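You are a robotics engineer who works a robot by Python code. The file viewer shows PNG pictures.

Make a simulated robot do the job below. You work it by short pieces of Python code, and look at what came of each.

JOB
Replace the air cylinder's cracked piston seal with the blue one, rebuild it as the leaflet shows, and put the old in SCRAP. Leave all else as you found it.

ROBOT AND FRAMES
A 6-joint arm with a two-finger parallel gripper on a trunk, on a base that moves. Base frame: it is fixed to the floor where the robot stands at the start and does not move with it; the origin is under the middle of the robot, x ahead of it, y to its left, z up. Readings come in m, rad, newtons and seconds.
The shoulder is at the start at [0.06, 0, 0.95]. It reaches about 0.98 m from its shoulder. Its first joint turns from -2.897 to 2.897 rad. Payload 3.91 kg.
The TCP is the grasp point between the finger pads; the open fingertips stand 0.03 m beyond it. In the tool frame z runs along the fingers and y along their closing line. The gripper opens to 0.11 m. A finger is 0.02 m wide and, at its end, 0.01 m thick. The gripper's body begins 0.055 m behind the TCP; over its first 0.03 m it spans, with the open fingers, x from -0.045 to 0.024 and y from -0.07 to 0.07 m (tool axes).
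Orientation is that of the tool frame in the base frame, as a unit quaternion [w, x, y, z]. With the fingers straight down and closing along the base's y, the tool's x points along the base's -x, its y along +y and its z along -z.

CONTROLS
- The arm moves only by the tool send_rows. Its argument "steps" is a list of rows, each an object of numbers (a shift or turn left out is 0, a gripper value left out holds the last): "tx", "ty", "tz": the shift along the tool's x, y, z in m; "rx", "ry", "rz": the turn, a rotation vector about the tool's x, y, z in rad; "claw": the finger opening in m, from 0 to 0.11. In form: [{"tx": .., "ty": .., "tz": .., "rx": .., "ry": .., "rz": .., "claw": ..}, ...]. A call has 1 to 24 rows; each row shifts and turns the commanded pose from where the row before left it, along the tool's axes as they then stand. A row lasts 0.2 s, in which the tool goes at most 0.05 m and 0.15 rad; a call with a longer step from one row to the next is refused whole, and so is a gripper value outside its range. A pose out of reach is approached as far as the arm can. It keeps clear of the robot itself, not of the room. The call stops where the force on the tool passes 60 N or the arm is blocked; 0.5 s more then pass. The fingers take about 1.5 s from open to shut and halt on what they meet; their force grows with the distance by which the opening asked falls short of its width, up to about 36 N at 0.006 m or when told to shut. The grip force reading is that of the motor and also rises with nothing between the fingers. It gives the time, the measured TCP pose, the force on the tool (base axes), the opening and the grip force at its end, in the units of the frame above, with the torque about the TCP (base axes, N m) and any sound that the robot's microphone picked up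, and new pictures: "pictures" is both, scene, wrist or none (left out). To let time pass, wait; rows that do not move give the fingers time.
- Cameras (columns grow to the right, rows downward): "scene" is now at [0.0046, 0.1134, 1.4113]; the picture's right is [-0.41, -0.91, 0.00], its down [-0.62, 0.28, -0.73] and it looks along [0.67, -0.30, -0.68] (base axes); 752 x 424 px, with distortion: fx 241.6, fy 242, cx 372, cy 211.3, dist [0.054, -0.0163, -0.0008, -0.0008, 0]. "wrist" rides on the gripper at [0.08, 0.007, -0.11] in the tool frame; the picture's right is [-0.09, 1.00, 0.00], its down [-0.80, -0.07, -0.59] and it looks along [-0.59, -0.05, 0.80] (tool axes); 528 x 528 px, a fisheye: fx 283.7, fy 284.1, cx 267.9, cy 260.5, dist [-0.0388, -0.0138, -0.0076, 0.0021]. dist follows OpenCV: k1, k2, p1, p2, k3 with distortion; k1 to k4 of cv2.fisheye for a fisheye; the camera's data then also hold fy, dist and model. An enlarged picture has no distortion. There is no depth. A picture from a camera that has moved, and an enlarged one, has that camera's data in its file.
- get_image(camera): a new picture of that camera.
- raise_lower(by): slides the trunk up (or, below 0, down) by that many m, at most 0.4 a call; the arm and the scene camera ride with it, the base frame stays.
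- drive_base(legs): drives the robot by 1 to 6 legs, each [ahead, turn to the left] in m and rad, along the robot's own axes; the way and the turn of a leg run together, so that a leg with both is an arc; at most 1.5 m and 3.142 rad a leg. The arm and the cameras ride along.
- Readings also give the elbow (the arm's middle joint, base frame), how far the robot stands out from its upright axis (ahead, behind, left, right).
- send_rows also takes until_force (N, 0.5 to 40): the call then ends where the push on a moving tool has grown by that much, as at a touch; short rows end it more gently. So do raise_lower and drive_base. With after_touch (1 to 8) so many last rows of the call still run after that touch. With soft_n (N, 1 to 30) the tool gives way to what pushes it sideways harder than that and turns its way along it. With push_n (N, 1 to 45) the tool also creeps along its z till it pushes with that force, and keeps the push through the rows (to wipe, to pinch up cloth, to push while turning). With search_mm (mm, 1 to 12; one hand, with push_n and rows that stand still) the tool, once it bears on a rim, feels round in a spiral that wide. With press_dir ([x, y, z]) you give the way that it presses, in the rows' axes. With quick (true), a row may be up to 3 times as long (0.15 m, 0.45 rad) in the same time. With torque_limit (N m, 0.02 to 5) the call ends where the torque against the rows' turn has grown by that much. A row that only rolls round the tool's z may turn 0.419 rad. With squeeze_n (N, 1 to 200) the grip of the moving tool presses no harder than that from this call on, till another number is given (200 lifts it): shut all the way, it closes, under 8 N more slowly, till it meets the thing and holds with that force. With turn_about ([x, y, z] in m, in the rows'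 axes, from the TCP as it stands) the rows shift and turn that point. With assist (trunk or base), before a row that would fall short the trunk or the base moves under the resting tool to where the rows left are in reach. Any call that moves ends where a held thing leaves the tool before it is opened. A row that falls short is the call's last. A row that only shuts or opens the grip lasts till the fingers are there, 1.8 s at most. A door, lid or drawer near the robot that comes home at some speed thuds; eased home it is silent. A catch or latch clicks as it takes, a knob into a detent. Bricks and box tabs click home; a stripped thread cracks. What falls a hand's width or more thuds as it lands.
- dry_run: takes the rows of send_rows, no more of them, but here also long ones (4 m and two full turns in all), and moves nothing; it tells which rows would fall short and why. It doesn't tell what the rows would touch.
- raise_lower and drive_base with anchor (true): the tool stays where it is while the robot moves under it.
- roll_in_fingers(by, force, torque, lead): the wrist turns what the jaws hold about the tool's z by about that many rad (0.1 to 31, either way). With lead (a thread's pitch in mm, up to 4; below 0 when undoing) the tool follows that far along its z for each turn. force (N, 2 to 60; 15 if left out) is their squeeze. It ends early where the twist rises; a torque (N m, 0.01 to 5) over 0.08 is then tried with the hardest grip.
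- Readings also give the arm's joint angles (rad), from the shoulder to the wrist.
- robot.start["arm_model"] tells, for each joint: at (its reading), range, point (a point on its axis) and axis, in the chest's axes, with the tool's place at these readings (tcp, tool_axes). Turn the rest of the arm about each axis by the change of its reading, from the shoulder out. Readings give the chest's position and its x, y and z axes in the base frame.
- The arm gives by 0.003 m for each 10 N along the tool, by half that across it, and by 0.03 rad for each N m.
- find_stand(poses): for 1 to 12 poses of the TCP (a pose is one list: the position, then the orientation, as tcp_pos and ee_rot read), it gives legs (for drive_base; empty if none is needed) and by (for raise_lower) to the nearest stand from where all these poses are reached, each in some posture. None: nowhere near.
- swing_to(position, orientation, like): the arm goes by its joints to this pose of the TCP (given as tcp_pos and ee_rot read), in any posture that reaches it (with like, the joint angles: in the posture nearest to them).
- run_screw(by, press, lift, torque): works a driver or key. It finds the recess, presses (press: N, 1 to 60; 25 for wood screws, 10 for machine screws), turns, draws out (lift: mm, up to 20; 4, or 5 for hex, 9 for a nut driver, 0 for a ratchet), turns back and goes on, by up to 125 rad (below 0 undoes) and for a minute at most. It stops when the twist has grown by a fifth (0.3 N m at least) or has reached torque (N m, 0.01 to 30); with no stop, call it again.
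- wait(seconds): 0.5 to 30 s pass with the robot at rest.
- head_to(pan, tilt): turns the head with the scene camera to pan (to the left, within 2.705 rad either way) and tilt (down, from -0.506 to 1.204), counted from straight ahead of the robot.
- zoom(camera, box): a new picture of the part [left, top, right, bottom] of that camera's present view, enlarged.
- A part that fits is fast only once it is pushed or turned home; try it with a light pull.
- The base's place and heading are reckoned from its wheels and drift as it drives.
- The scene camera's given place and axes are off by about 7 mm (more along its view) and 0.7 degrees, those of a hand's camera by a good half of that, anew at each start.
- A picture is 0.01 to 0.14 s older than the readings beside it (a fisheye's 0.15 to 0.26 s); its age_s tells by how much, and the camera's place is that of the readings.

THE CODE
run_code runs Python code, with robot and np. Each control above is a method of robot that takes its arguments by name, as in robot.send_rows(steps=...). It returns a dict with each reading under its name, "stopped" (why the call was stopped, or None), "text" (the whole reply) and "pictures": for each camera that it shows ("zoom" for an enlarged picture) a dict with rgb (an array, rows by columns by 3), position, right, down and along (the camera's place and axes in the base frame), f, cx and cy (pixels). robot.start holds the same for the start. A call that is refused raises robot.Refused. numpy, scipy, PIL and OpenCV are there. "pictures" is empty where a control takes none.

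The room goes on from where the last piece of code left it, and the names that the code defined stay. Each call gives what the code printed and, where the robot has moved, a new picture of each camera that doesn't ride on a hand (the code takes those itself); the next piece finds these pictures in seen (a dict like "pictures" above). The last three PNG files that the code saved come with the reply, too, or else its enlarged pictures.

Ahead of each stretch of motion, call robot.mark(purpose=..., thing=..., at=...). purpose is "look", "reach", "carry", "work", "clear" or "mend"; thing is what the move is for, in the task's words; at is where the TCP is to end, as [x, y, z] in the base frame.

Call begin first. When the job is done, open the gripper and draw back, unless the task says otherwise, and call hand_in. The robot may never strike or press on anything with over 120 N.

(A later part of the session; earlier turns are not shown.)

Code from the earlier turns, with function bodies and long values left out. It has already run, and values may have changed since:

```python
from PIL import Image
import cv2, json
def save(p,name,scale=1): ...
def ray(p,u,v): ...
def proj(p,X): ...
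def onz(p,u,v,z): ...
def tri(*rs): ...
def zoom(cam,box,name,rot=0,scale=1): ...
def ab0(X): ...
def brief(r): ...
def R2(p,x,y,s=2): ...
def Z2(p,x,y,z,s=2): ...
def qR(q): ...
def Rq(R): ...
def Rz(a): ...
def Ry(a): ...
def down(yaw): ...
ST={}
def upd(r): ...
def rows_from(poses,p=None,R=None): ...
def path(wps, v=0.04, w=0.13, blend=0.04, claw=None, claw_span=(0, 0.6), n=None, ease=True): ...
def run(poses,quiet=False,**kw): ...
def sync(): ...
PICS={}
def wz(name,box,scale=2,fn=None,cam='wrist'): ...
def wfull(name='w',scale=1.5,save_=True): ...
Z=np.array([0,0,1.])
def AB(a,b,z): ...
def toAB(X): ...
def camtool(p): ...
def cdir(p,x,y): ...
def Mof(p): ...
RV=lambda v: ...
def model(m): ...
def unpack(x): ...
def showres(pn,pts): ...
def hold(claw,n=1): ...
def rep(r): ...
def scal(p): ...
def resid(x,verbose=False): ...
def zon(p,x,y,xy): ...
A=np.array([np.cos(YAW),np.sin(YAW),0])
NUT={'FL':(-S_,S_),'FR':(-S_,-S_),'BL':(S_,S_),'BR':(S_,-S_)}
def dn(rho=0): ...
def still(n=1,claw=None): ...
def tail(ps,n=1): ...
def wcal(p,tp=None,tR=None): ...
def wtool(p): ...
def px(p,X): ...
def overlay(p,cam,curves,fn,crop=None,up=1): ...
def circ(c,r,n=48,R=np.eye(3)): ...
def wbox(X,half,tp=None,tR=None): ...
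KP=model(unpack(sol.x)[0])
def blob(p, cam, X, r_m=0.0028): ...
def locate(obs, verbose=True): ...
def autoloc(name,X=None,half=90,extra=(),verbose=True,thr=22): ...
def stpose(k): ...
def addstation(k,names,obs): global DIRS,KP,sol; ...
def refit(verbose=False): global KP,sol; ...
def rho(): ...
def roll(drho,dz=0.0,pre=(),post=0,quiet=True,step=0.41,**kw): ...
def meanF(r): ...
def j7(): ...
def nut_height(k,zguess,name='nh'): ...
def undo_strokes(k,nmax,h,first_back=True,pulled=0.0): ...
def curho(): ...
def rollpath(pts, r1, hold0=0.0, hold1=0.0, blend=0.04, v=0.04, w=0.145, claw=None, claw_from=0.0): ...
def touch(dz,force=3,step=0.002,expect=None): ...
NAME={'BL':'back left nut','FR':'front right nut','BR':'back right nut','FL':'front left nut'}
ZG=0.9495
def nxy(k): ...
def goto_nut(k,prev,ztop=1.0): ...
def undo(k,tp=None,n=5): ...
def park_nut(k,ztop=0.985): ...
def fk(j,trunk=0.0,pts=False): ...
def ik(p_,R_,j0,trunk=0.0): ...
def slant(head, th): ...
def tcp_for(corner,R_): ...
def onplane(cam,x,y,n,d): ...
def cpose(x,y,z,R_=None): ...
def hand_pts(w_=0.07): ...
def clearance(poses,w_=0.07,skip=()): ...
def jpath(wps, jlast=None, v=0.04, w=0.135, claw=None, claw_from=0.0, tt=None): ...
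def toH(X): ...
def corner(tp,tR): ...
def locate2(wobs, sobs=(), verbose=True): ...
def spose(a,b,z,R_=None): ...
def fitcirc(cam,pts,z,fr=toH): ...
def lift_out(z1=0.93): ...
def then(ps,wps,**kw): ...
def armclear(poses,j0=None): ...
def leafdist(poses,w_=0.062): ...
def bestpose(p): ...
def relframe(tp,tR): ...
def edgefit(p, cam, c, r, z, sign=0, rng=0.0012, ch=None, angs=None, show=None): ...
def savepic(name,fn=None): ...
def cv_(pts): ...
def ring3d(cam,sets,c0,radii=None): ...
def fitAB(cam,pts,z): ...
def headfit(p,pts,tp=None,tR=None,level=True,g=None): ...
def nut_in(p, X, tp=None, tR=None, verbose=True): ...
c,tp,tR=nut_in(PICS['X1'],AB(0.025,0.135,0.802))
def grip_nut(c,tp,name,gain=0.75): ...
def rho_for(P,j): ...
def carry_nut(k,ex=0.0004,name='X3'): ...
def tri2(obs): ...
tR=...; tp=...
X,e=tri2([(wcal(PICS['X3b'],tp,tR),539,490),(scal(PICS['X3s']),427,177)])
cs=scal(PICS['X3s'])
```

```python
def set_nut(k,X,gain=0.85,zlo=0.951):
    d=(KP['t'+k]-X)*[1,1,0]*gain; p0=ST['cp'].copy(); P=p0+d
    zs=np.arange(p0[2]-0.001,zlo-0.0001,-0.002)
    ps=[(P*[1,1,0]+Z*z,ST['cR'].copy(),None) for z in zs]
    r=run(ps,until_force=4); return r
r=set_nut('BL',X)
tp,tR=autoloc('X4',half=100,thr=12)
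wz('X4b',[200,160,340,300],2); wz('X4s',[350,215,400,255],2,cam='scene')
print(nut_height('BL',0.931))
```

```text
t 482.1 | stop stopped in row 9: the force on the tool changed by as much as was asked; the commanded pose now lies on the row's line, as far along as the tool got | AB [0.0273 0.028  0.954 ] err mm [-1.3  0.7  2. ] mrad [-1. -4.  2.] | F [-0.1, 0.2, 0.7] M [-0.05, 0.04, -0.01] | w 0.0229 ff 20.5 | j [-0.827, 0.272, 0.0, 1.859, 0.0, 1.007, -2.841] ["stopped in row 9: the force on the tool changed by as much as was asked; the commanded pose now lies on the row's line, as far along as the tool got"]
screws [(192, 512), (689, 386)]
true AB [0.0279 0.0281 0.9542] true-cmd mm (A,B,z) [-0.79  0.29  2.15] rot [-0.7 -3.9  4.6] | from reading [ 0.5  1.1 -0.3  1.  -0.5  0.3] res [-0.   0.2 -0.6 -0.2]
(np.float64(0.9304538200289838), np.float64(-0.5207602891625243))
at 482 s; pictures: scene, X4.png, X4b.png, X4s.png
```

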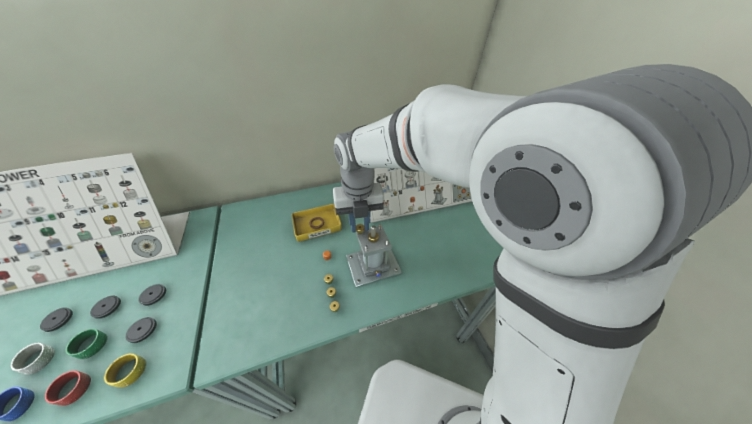

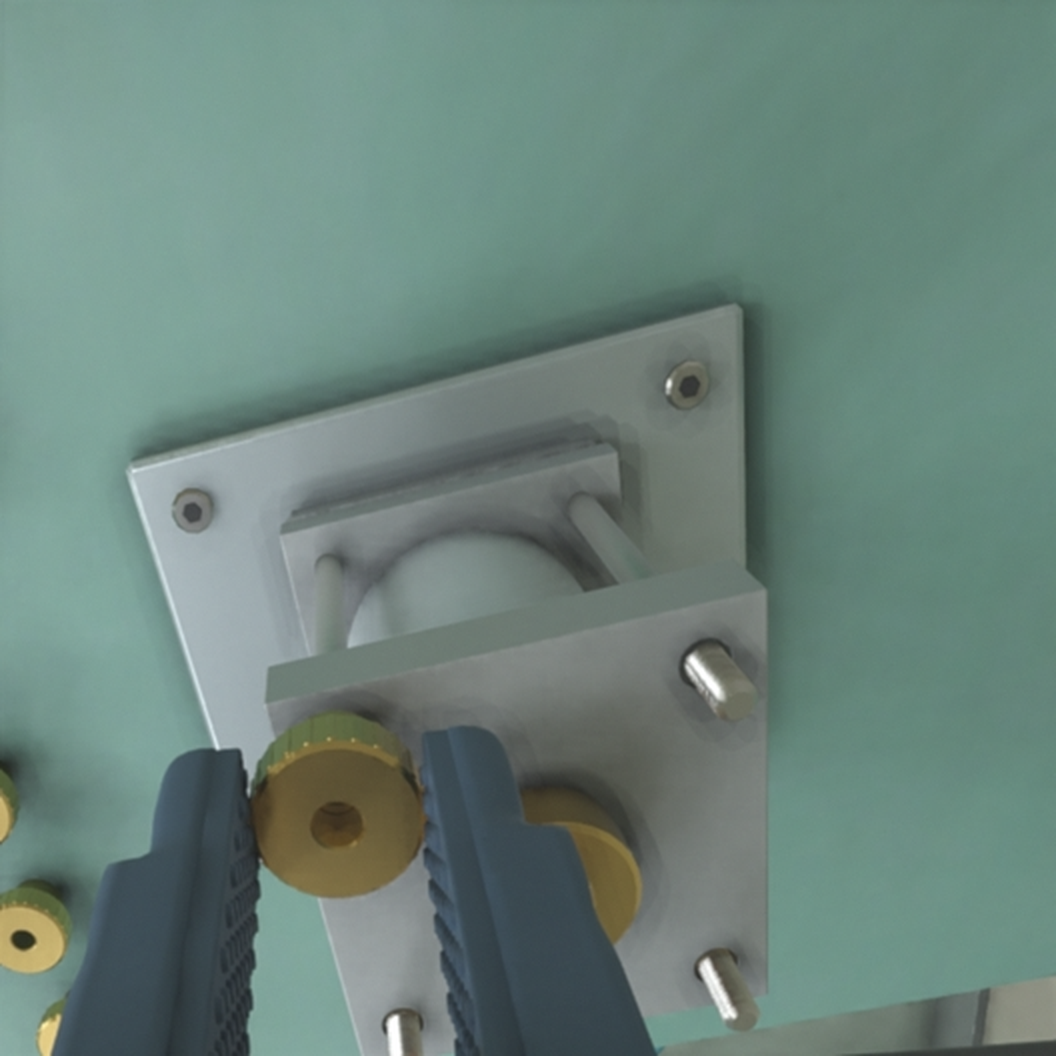

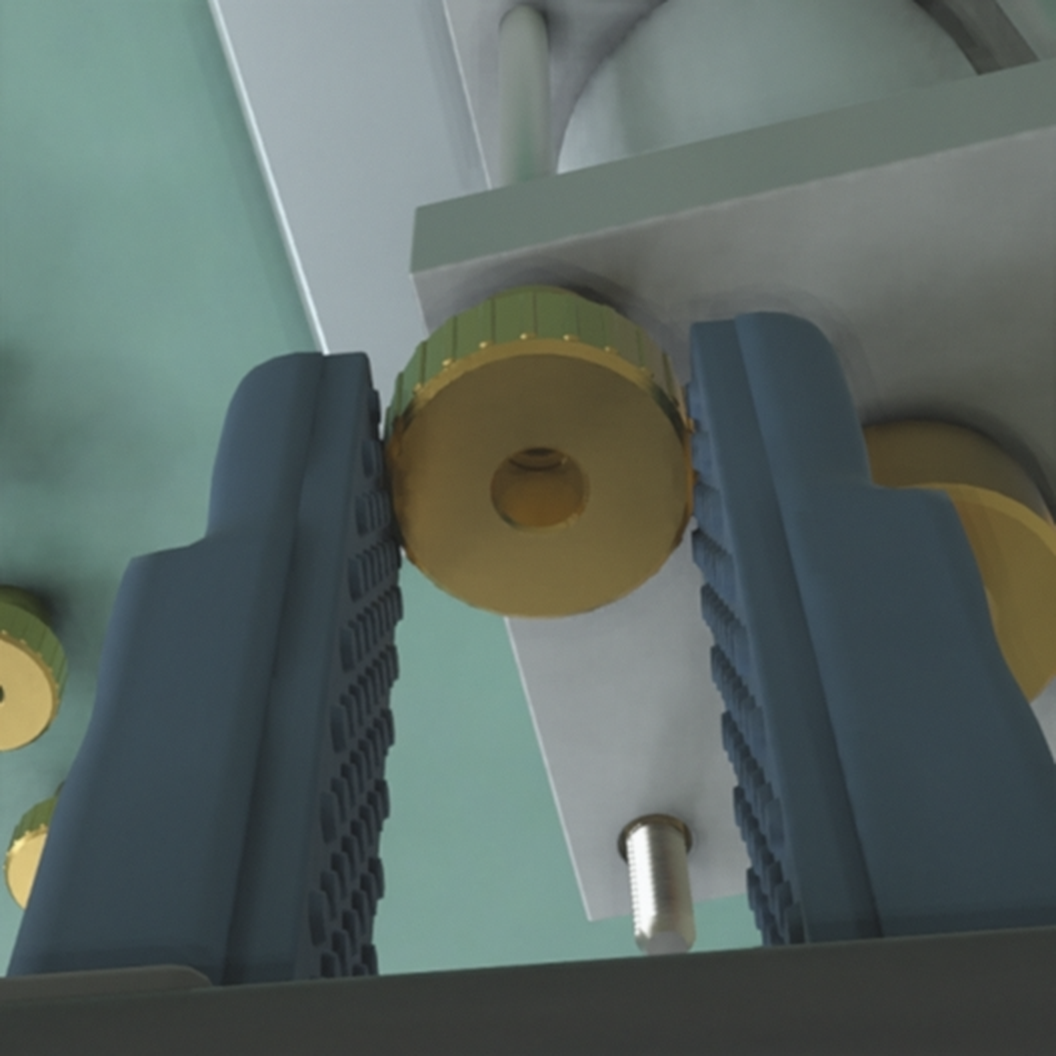

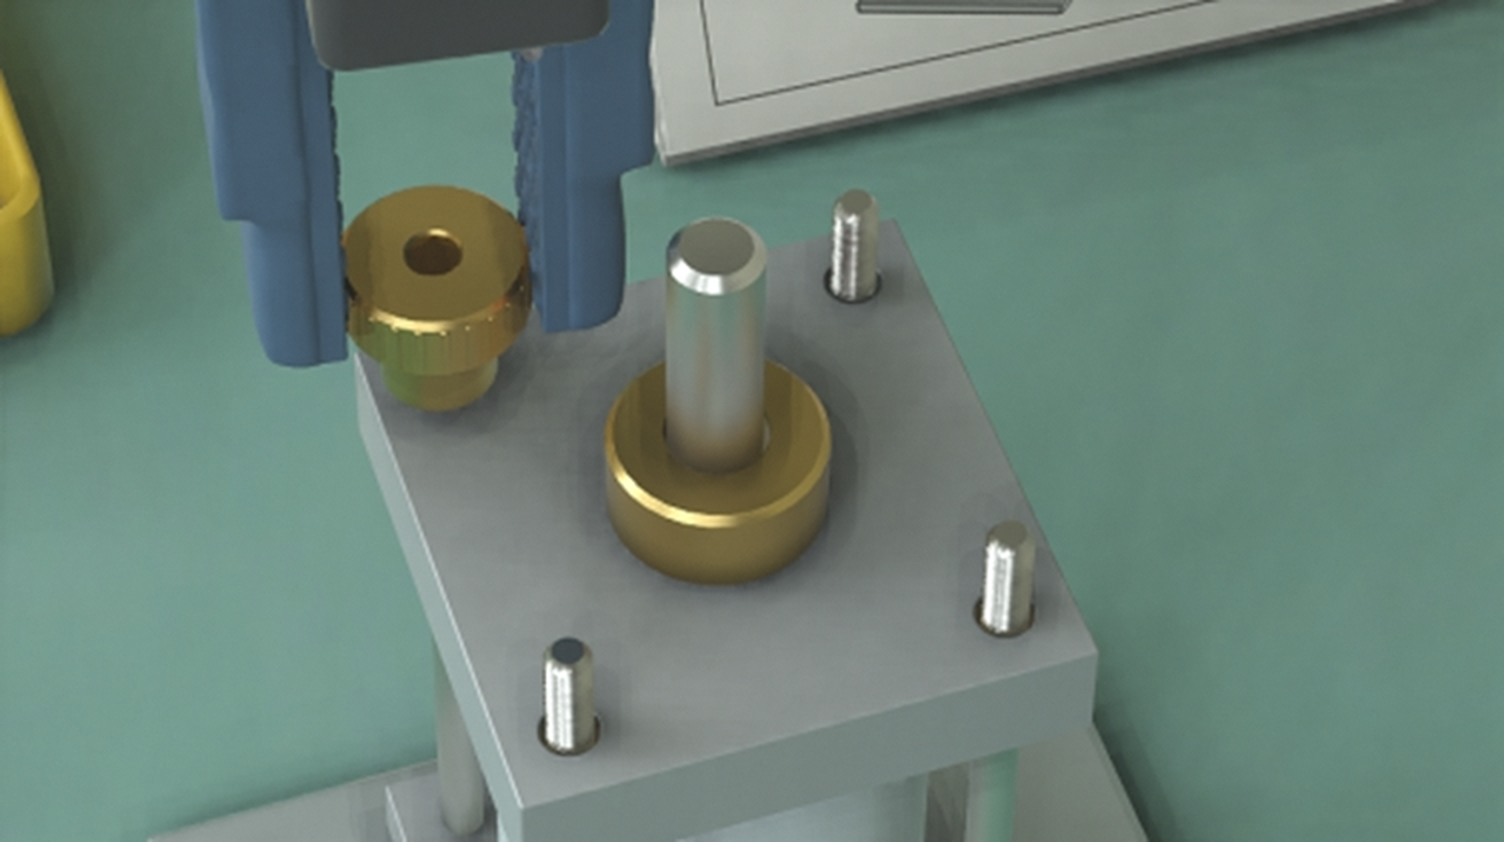

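```python
PITCH=0.00105
def heard(r): return [l for l in r['text'].split('\n') if 'heard' in l]
def stroke(pre,extra=0.0,tl=0.3,amount=None,step=0.41,post=0):
    d=(2.85-j7()) if amount is None else amount
    r=roll(d,dz=-(d/(2*np.pi)*PITCH+extra),pre=pre,post=post,step=step,torque_limit=tl)
    print('t',r['time'],'stop',r['stopped'],'z cmd %.4f'%ST['cp'][2],'AB',toAB(ST['p']),'F',meanF(r),'M',r['moment'],'w',r['width'],'ff',r['finger_force'],'j7',j7(),heard(r)); return r
k='BL'
robot.mark(purpose='work',thing=NAME[k],at=list(nxy(k)+Z*ZG))
ST['cp']=tp.copy()
pre=rows_from([(KP['t'+k]*[1,1,0]+Z*(tp[2]-0.0009),ST['cR'],None)]); print(pre)
r=stroke(pre)
print(nut_height('BL',0.930))
wz('X5s',[350,215,400,255],2,cam='scene')
```

```text
[{'tx': 0.000359, 'ty': -0.000132, 'tz': 0.0009, 'rx': 0.0, 'ry': 0.0, 'rz': 0.0}]
t 485.5 stop None z cmd 0.9523 AB [0.0278 0.0283 0.9531] F [-3.7 -0.4  3.4] M [0.0, 0.1, 0.02] w 0.0229 ff 20.4 j7 2.845 []
(np.float64(0.9297709151514215), np.float64(-11.244125144857833))
at 485 s; pictures: scene, X5s.png
```

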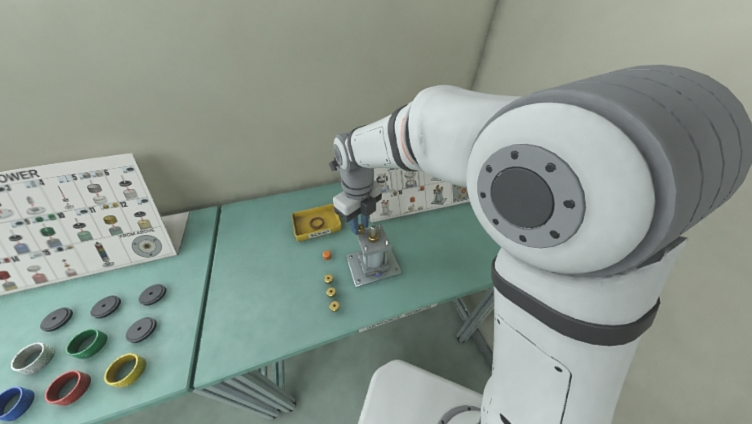

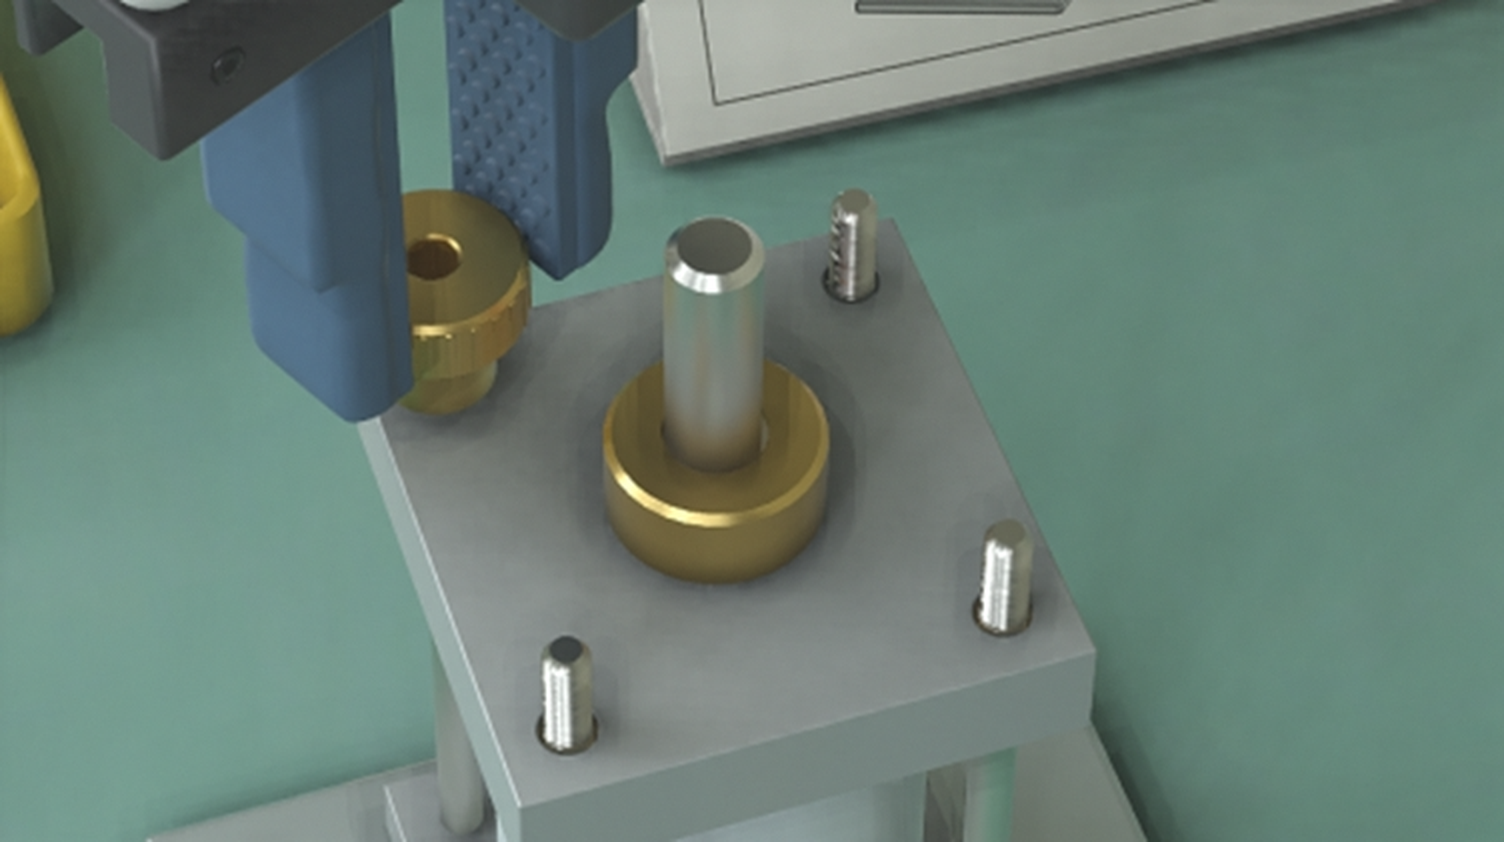

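```python
def backstroke(to=-2.85,shift=None):
    pre=[{'claw':0.0295}]
    r=roll(to-j7(),pre=pre)
    if r['stopped']: rep(r)
    return r
def run_down(k,n=3,z0=0.9295,shift=None):
    for i in range(n):
        r=backstroke()
        if r['stopped']: return r
        h=nut_height(k,z0-i*0.00095); print(' height %.4f'%h[0],round(h[1],1),'w',r['width'])
        pre=[{'claw':0.0195}]
        if i==0 and shift is not None: pre=rows_from([(ST['cp']+shift,ST['cR'],None)])+pre
        r=stroke(pre)
        if r['stopped']: return r
    return r
r=run_down('BL',shift=np.array([-0.0003,0,0.0003]))
```

```text
height 0.9296 -0.9 w 0.0299
t 493.8 stop None z cmd 0.9516 AB [0.0276 0.0285 0.9519] F [-1.3  0.7 -0.4] M [0.0, -0.01, 0.02] w 0.0232 ff 19.3 j7 2.852 []
 height 0.9287 -0.3 w 0.0301
t 501.3 stop None z cmd 0.9507 AB [0.0272 0.0289 0.9501] F [ 0.2 -0.7  3.2] M [-0.01, 0.01, 0.01] w 0.0234 ff 20.2 j7 2.862 []
 height 0.9277 -0.6 w 0.0291
t 508.9 stop None z cmd 0.9497 AB [0.0277 0.0298 0.9495] F [1.5 2.4 3.1] M [-0.02, 0.0, 0.04] w 0.023 ff 21.2 j7 2.857 []
at 509 s; pictures: scene, 455_zoom.png, 458_zoom.png, 461_zoom.png
```

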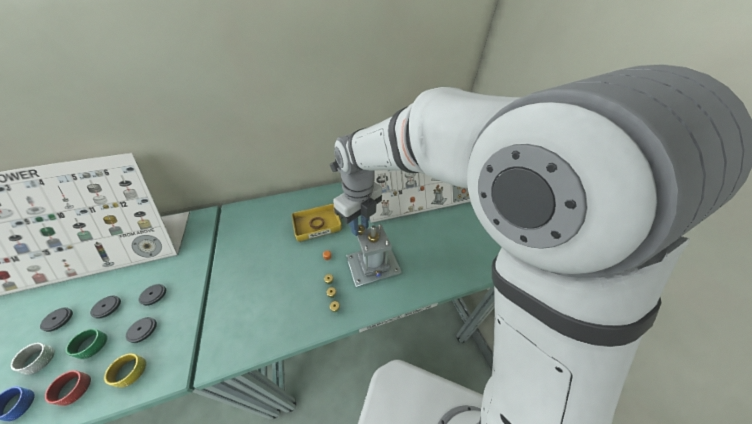

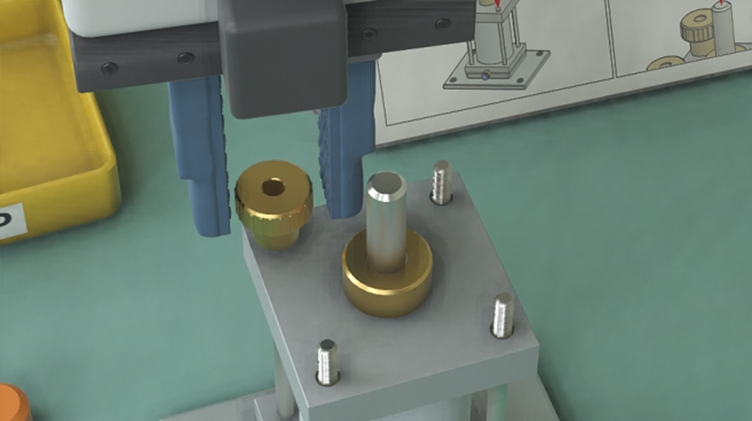

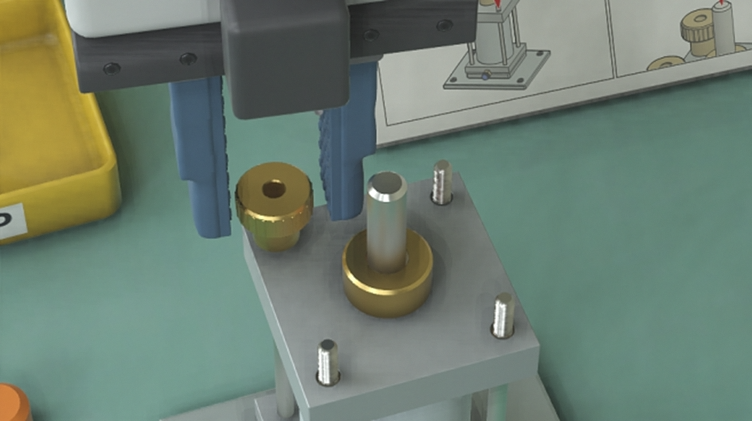

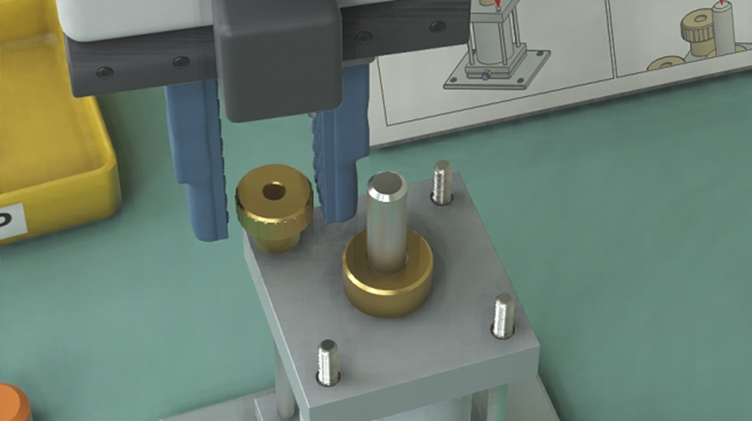

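```python
r=backstroke()
h=nut_height('BL',0.9268); print(' height %.4f'%h[0],round(h[1],1),'w',r['width'])
pre=rows_from([(ST['cp']+Z*0.0006,ST['cR'],None)])+[{'claw':0.017}]
j0=j7(); cp0=ST['cp'].copy(); cR0=ST['cR'].copy()
r=stroke(pre,tl=0.45,amount=5.2,step=0.26)
print(r['text'])
wz('X6s',[350,215,400,255],2,cam='scene')
```

```text
height 0.9268 -0.5 w 0.0288
t 518.7 stop None z cmd 0.9495 AB [0.0286 0.0302 0.949 ] F [-2.9  1.2  0.7] M [0.06, 0.07, 0.32] w 0.0229 ff 35.1 j7 2.335 []
time: 518.7
tcp_pos: [0.5931, -0.2816, 0.949]
ee_rot: [-0.001, 0.953, 0.302, 0.001]
ft_force: [-2.9, 1.2, 0.7]
moment: [0.06, 0.07, 0.32]
width: 0.0229
finger_force: 35.1
joint angles: [-0.826, 0.283, 0.0, 1.862, 0.003, 0.995, 2.335]
elbow: [0.2677, -0.2203, 1.3241]
joints allow a turn about the tool's z of: [0.524, -5.236]
trunk travel left (down, up): [-0.375, 0.235]
robot x, y, heading: [0.0906, -0.14, -1.014]
stands out: [0.442, 0.26, 0.455, 0.263]
chest position: [0.0906, -0.1422, 0.9497]
chest axes: [[0.5276, -0.8495, 0.0002], [0.8495, 0.5276, 0.0], [-0.0002, 0.0002, 1.0]]
head pan, tilt: [0.351, 0.799]
at 519 s; pictures: scene, X6s.png
```

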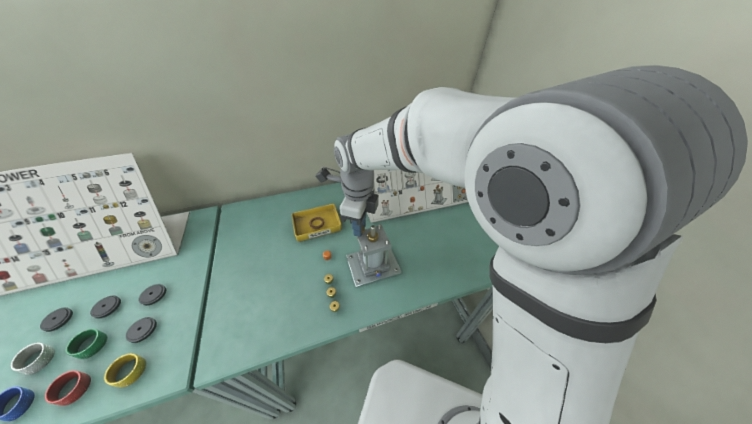

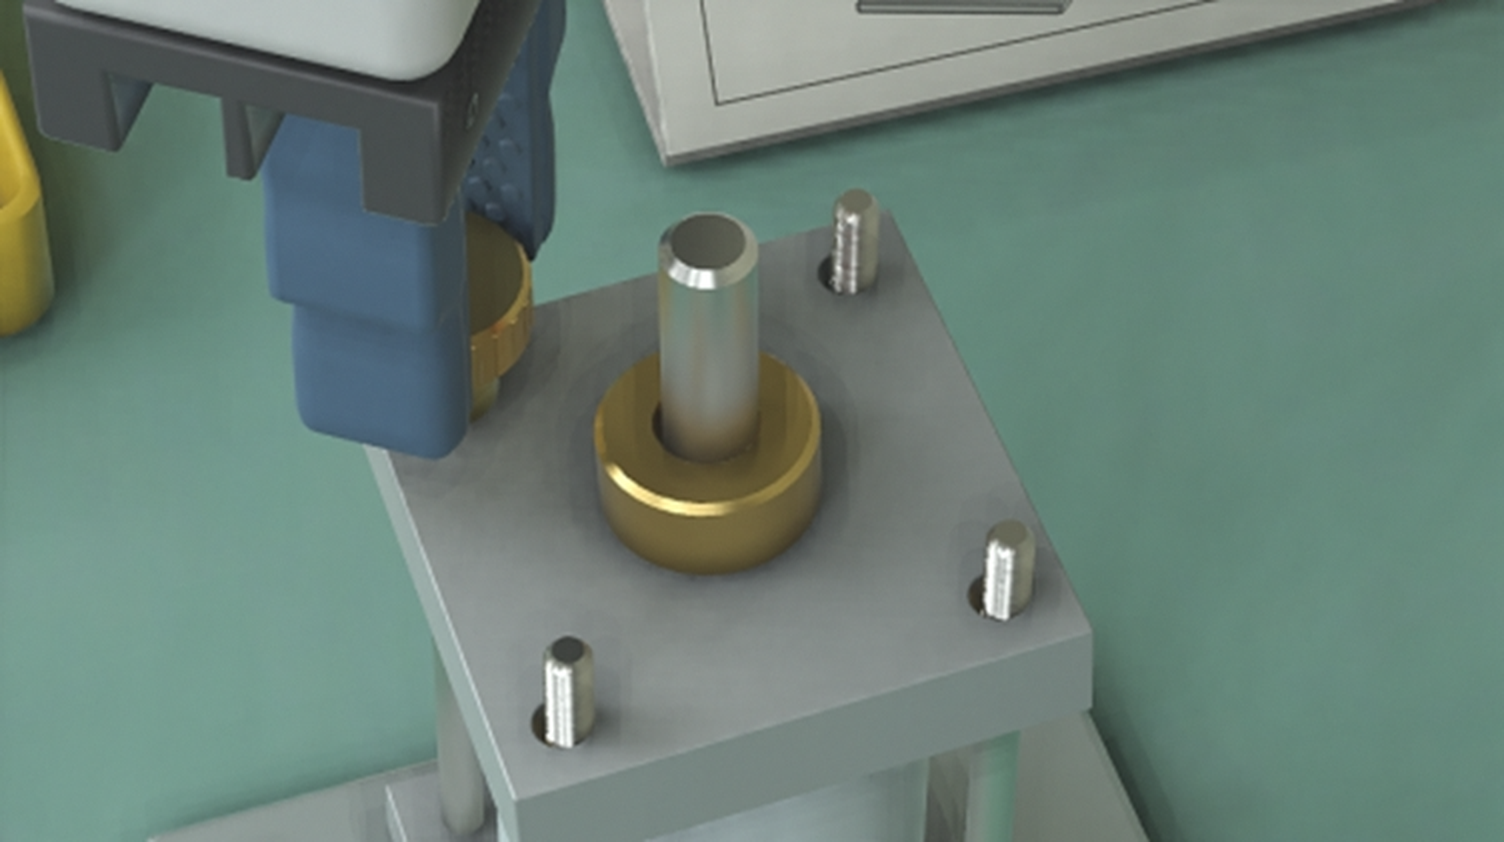

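```python
savepic('K1s'); savepic('K3s')
wz('leaf9',[395,175,480,215],2,cam='scene')
```

```text
at 519 s; pictures: K1s_v.png, K3s_v.png, leaf9.png
```

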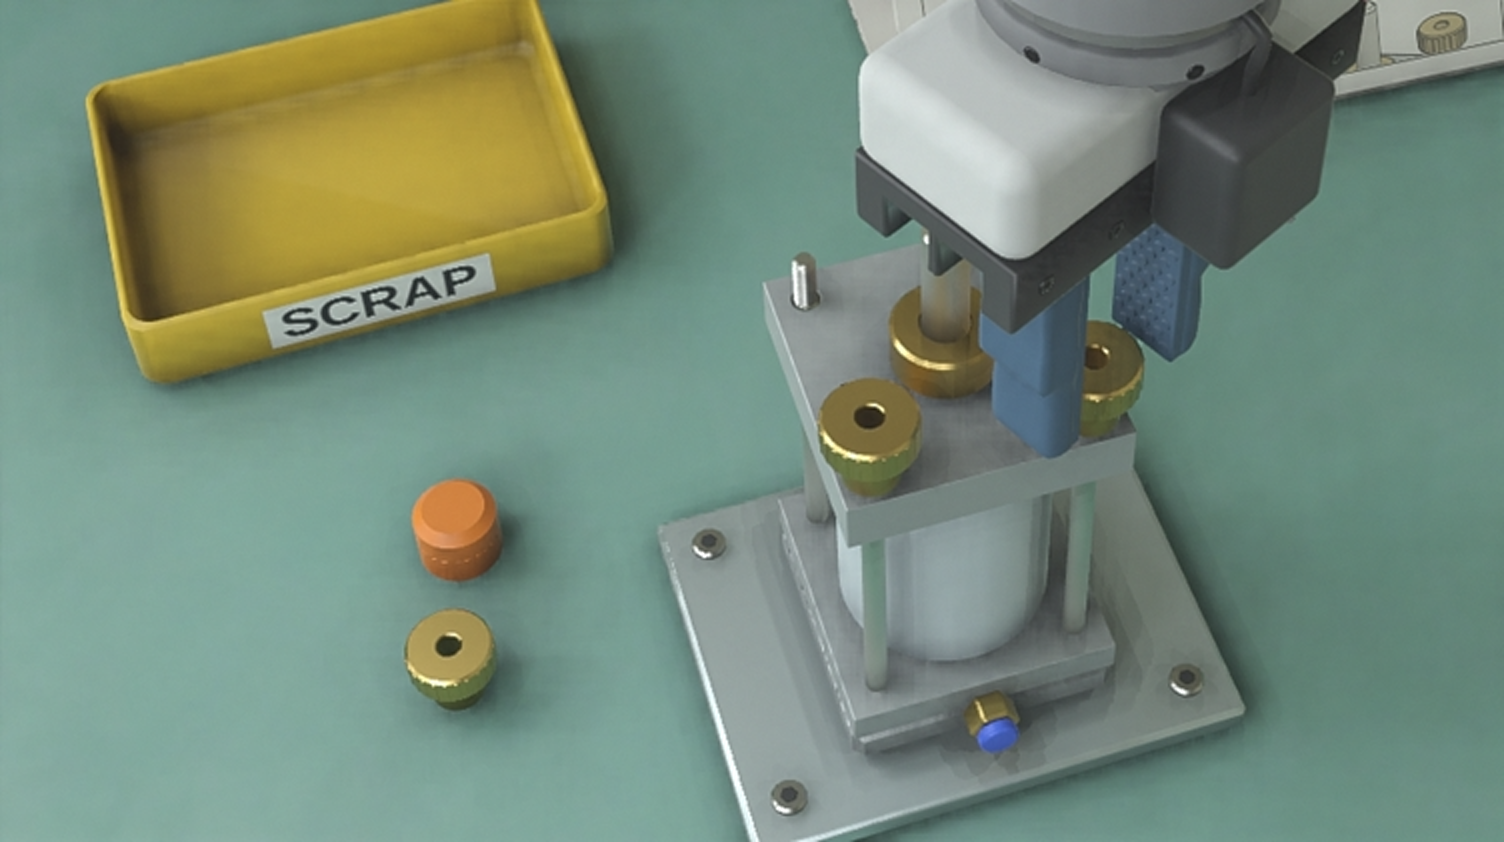

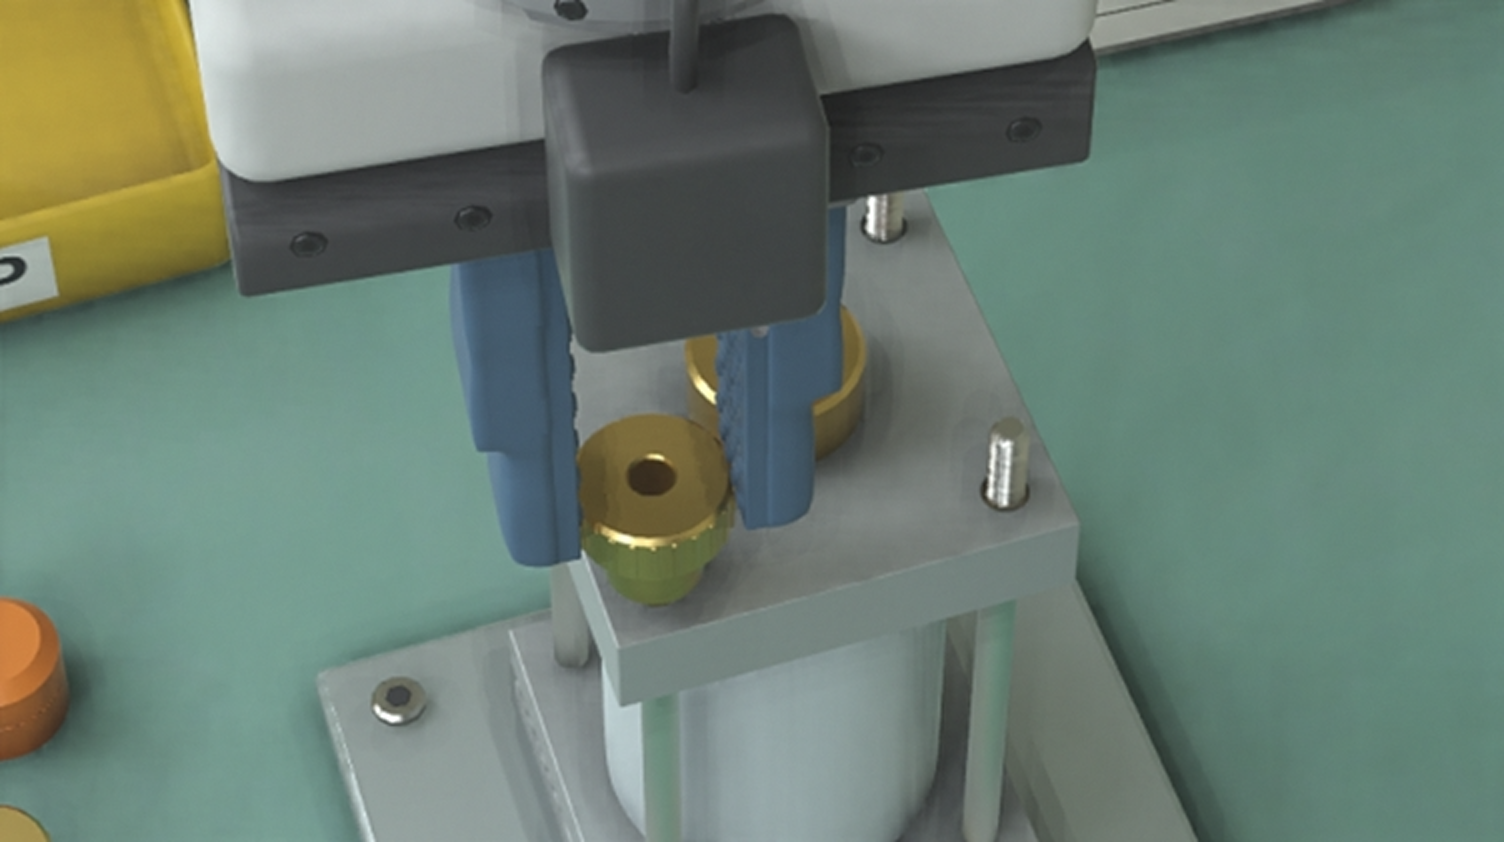

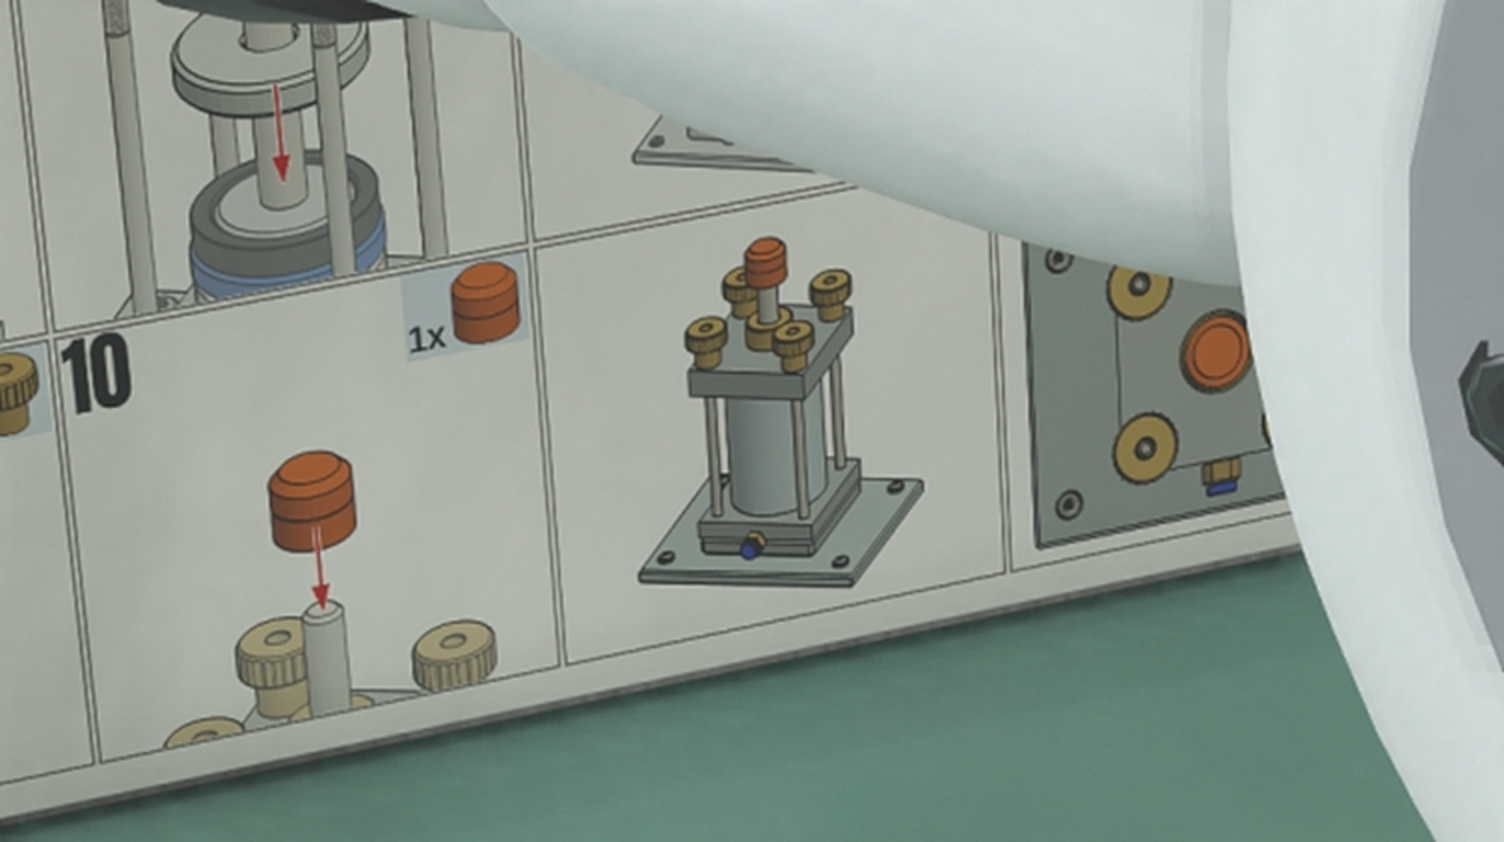

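```python
for nm in ('J1s','J1','I1s'): savepic(nm)
wz('X6w',[170,120,370,320],2)
import os
Image.open('J1s_v.png').save('a1.png'); Image.open('J1_v.png').save('a2.png'); Image.open('X6w.png').save('a3.png')
```

```text
at 519 s; pictures: a1.png, a2.png, a3.png
```

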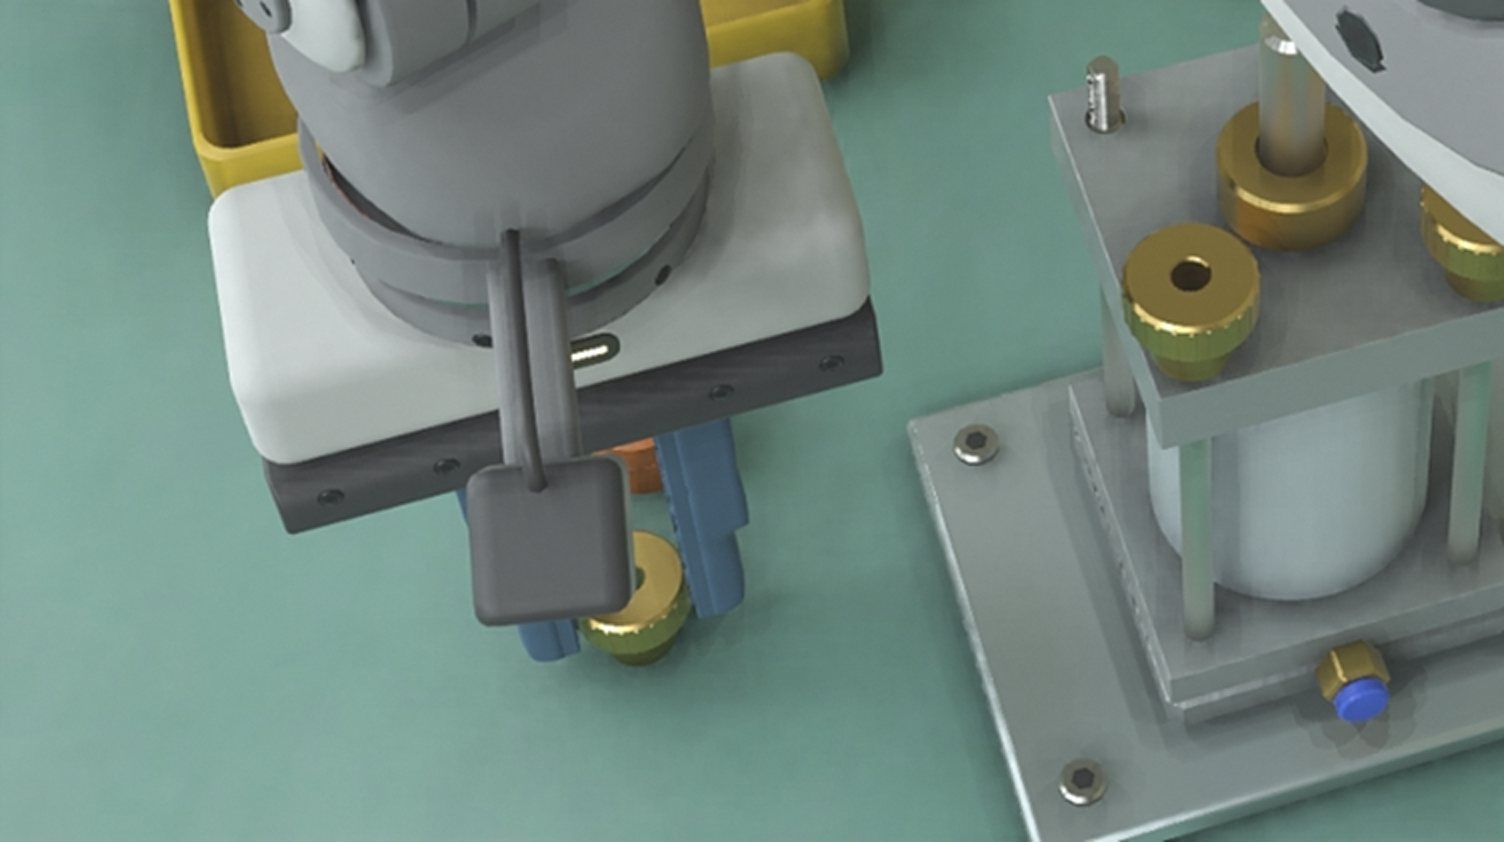

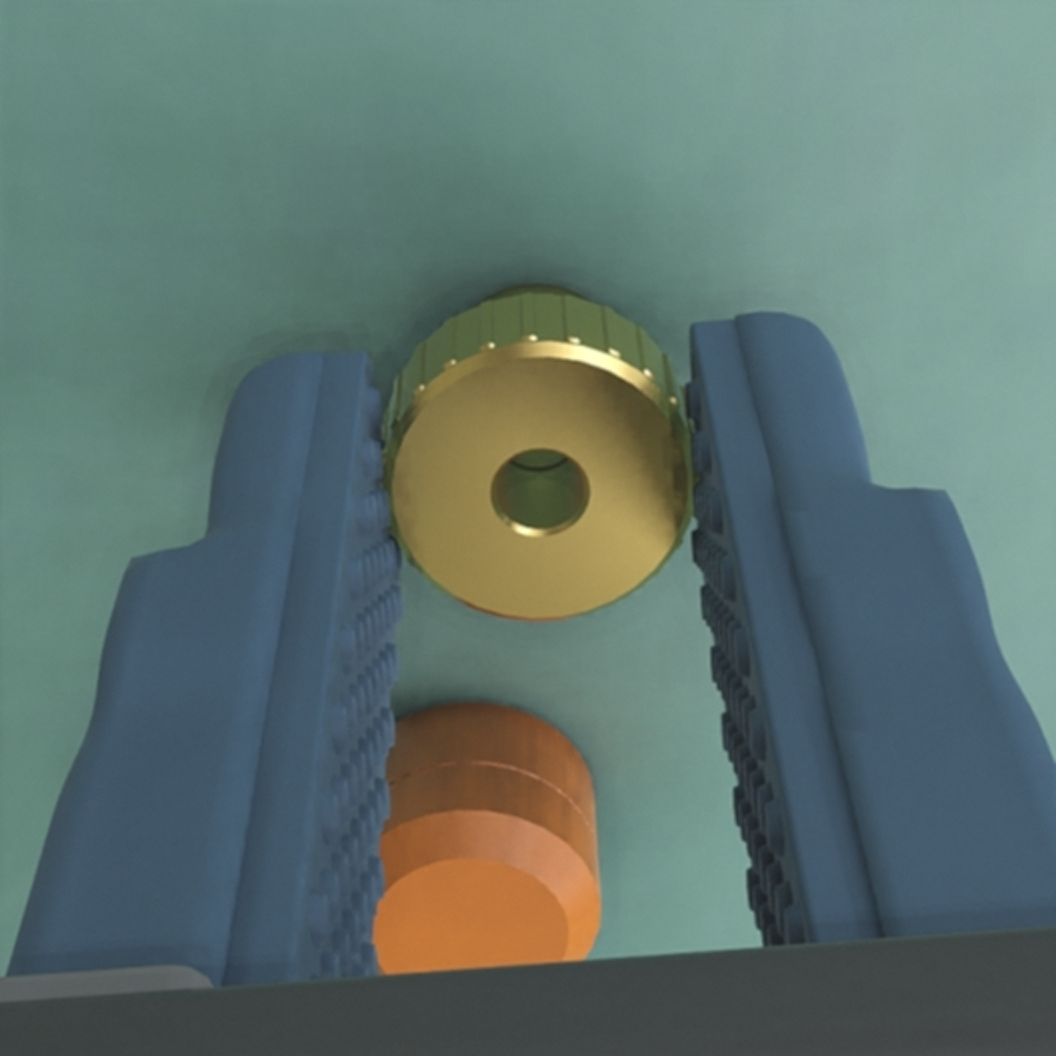

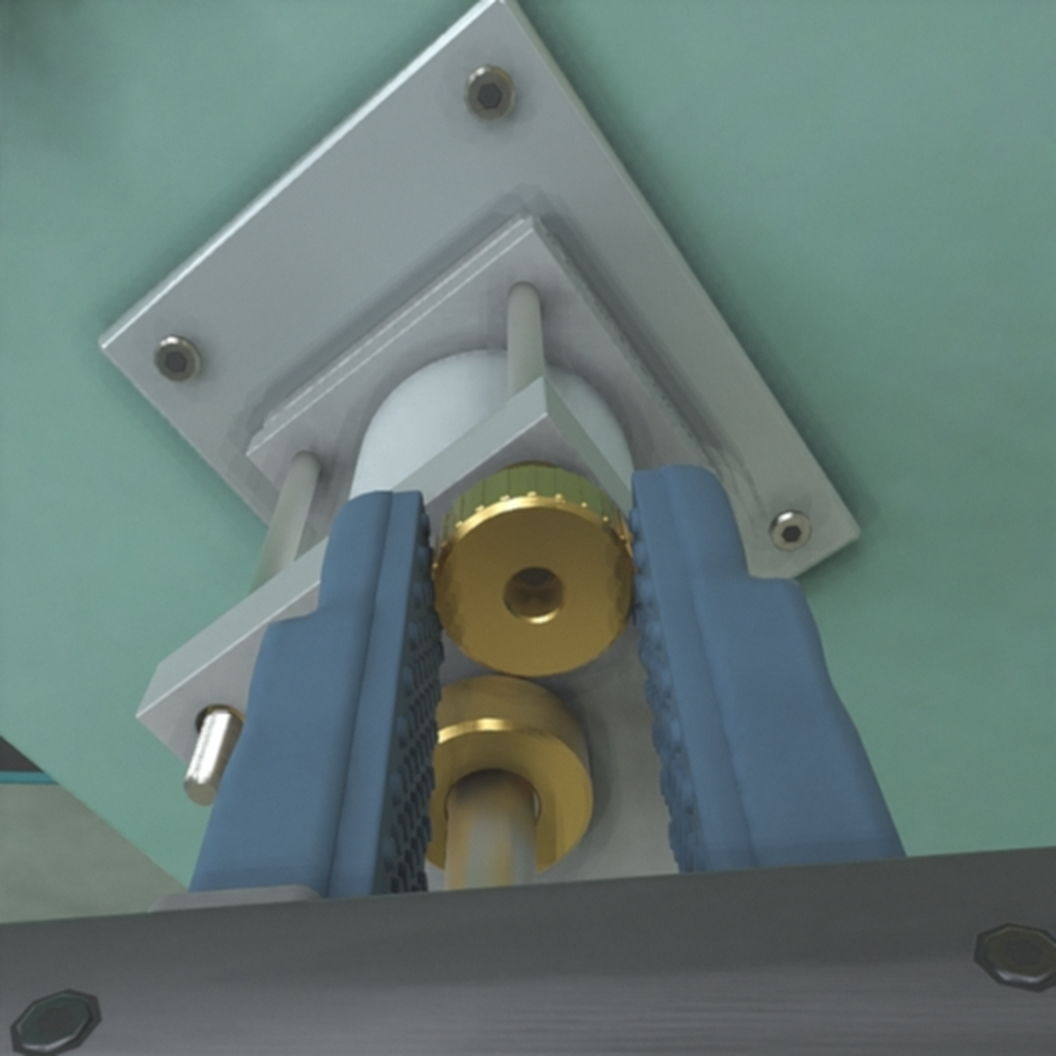

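```python
robot.mark(purpose='mend',thing=NAME['BL'],at=list(ST['cp']))
def sgrab():
    r=robot.zoom(camera='scene',box=[350,215,400,255]); return cv2.resize(np.asarray(r['pictures']['zoom']['rgb']),None,fx=2,fy=2,interpolation=cv2.INTER_CUBIC)
def big(name): return cv2.resize(np.asarray(PICS[name]['rgb']),None,fx=2,fy=2,interpolation=cv2.INTER_CUBIC)
REF=big('X4s')
def tmatch(im,x,y,h=26,s=34,ref=None):
    ref=REF if ref is None else ref
    g=lambda a:cv2.GaussianBlur(cv2.cvtColor(a,cv2.COLOR_RGB2GRAY).astype(np.float32),(0,0),1.0)
    T=g(ref)[y-h:y+h,x-h:x+h]; I=g(im)[y-h-s:y+h+s,x-h-s:x+h+s]
    m=cv2.matchTemplate(I,T,cv2.TM_CCOEFF_NORMED); j,i=np.unravel_index(np.argmax(m),m.shape)
    f=lambda a,b,c:0.5*(a-c)/(a-2*b+c-1e-9)
    di=f(m[j,i-1],m[j,i],m[j,i+1]) if 0<i<m.shape[1]-1 else 0; dj=f(m[j-1,i],m[j,i],m[j+1,i]) if 0<j<m.shape[0]-1 else 0
    return np.round([i+di-s,j+dj-s,m[j,i]],2)
def tilt(im): return {'FR':tmatch(im,1097,655),'FL':tmatch(im,524,790,h=22,s=24),'ref':tmatch(im,668,155)}
print('now',tilt(big('X6s')))
for i in range(5):
    r=roll(-0.5,dz=0.00008,post=1,step=0.26)
    im=sgrab(); tl=tilt(im); print(j7(),'M',r['moment'],'F',meanF(r),tl,heard(r))
    if abs(tl['FR'][1]-tl['ref'][1])<2.0: break
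Image.fromarray(im).save('X7s.png')
```

```text
now {'FR': array([ -4.92, -19.36,   0.98]), 'FL': array([-6.72, -8.76,  0.98]), 'ref': array([-0.24, -0.26,  0.94])}
1.859 M [0.13, -0.07, -0.11] F [-3.2  4.   0.4] {'FR': array([ -3.57, -20.9 ,   0.99]), 'FL': array([ -5.05, -11.3 ,   0.99]), 'ref': array([32.05, -5.92,  0.94])} []
1.354 M [0.1, 0.19, -0.03] F [-1.7  3.9  0.9] {'FR': array([ -2.21, -14.5 ,   0.99]), 'FL': array([-3.67, -9.38,  0.99]), 'ref': array([ 0.37, -0.5 ,  0.94])} []
0.857 M [0.16, 0.17, -0.06] F [-5.6  2.3 -0.3] {'FR': array([-3.84, -8.67,  1.  ]), 'FL': array([-4.01, -6.64,  0.99]), 'ref': array([-0.56,  0.01,  0.96])} []
0.353 M [0.18, 0.19, 0.0] F [-4.9  3.1 -0.8] {'FR': array([-1.17, -0.94,  1.  ]), 'FL': array([-1.34, -1.78,  0.99]), 'ref': array([-0.89,  0.08,  0.95])} []
at 522 s; pictures: scene, X7s.png
```

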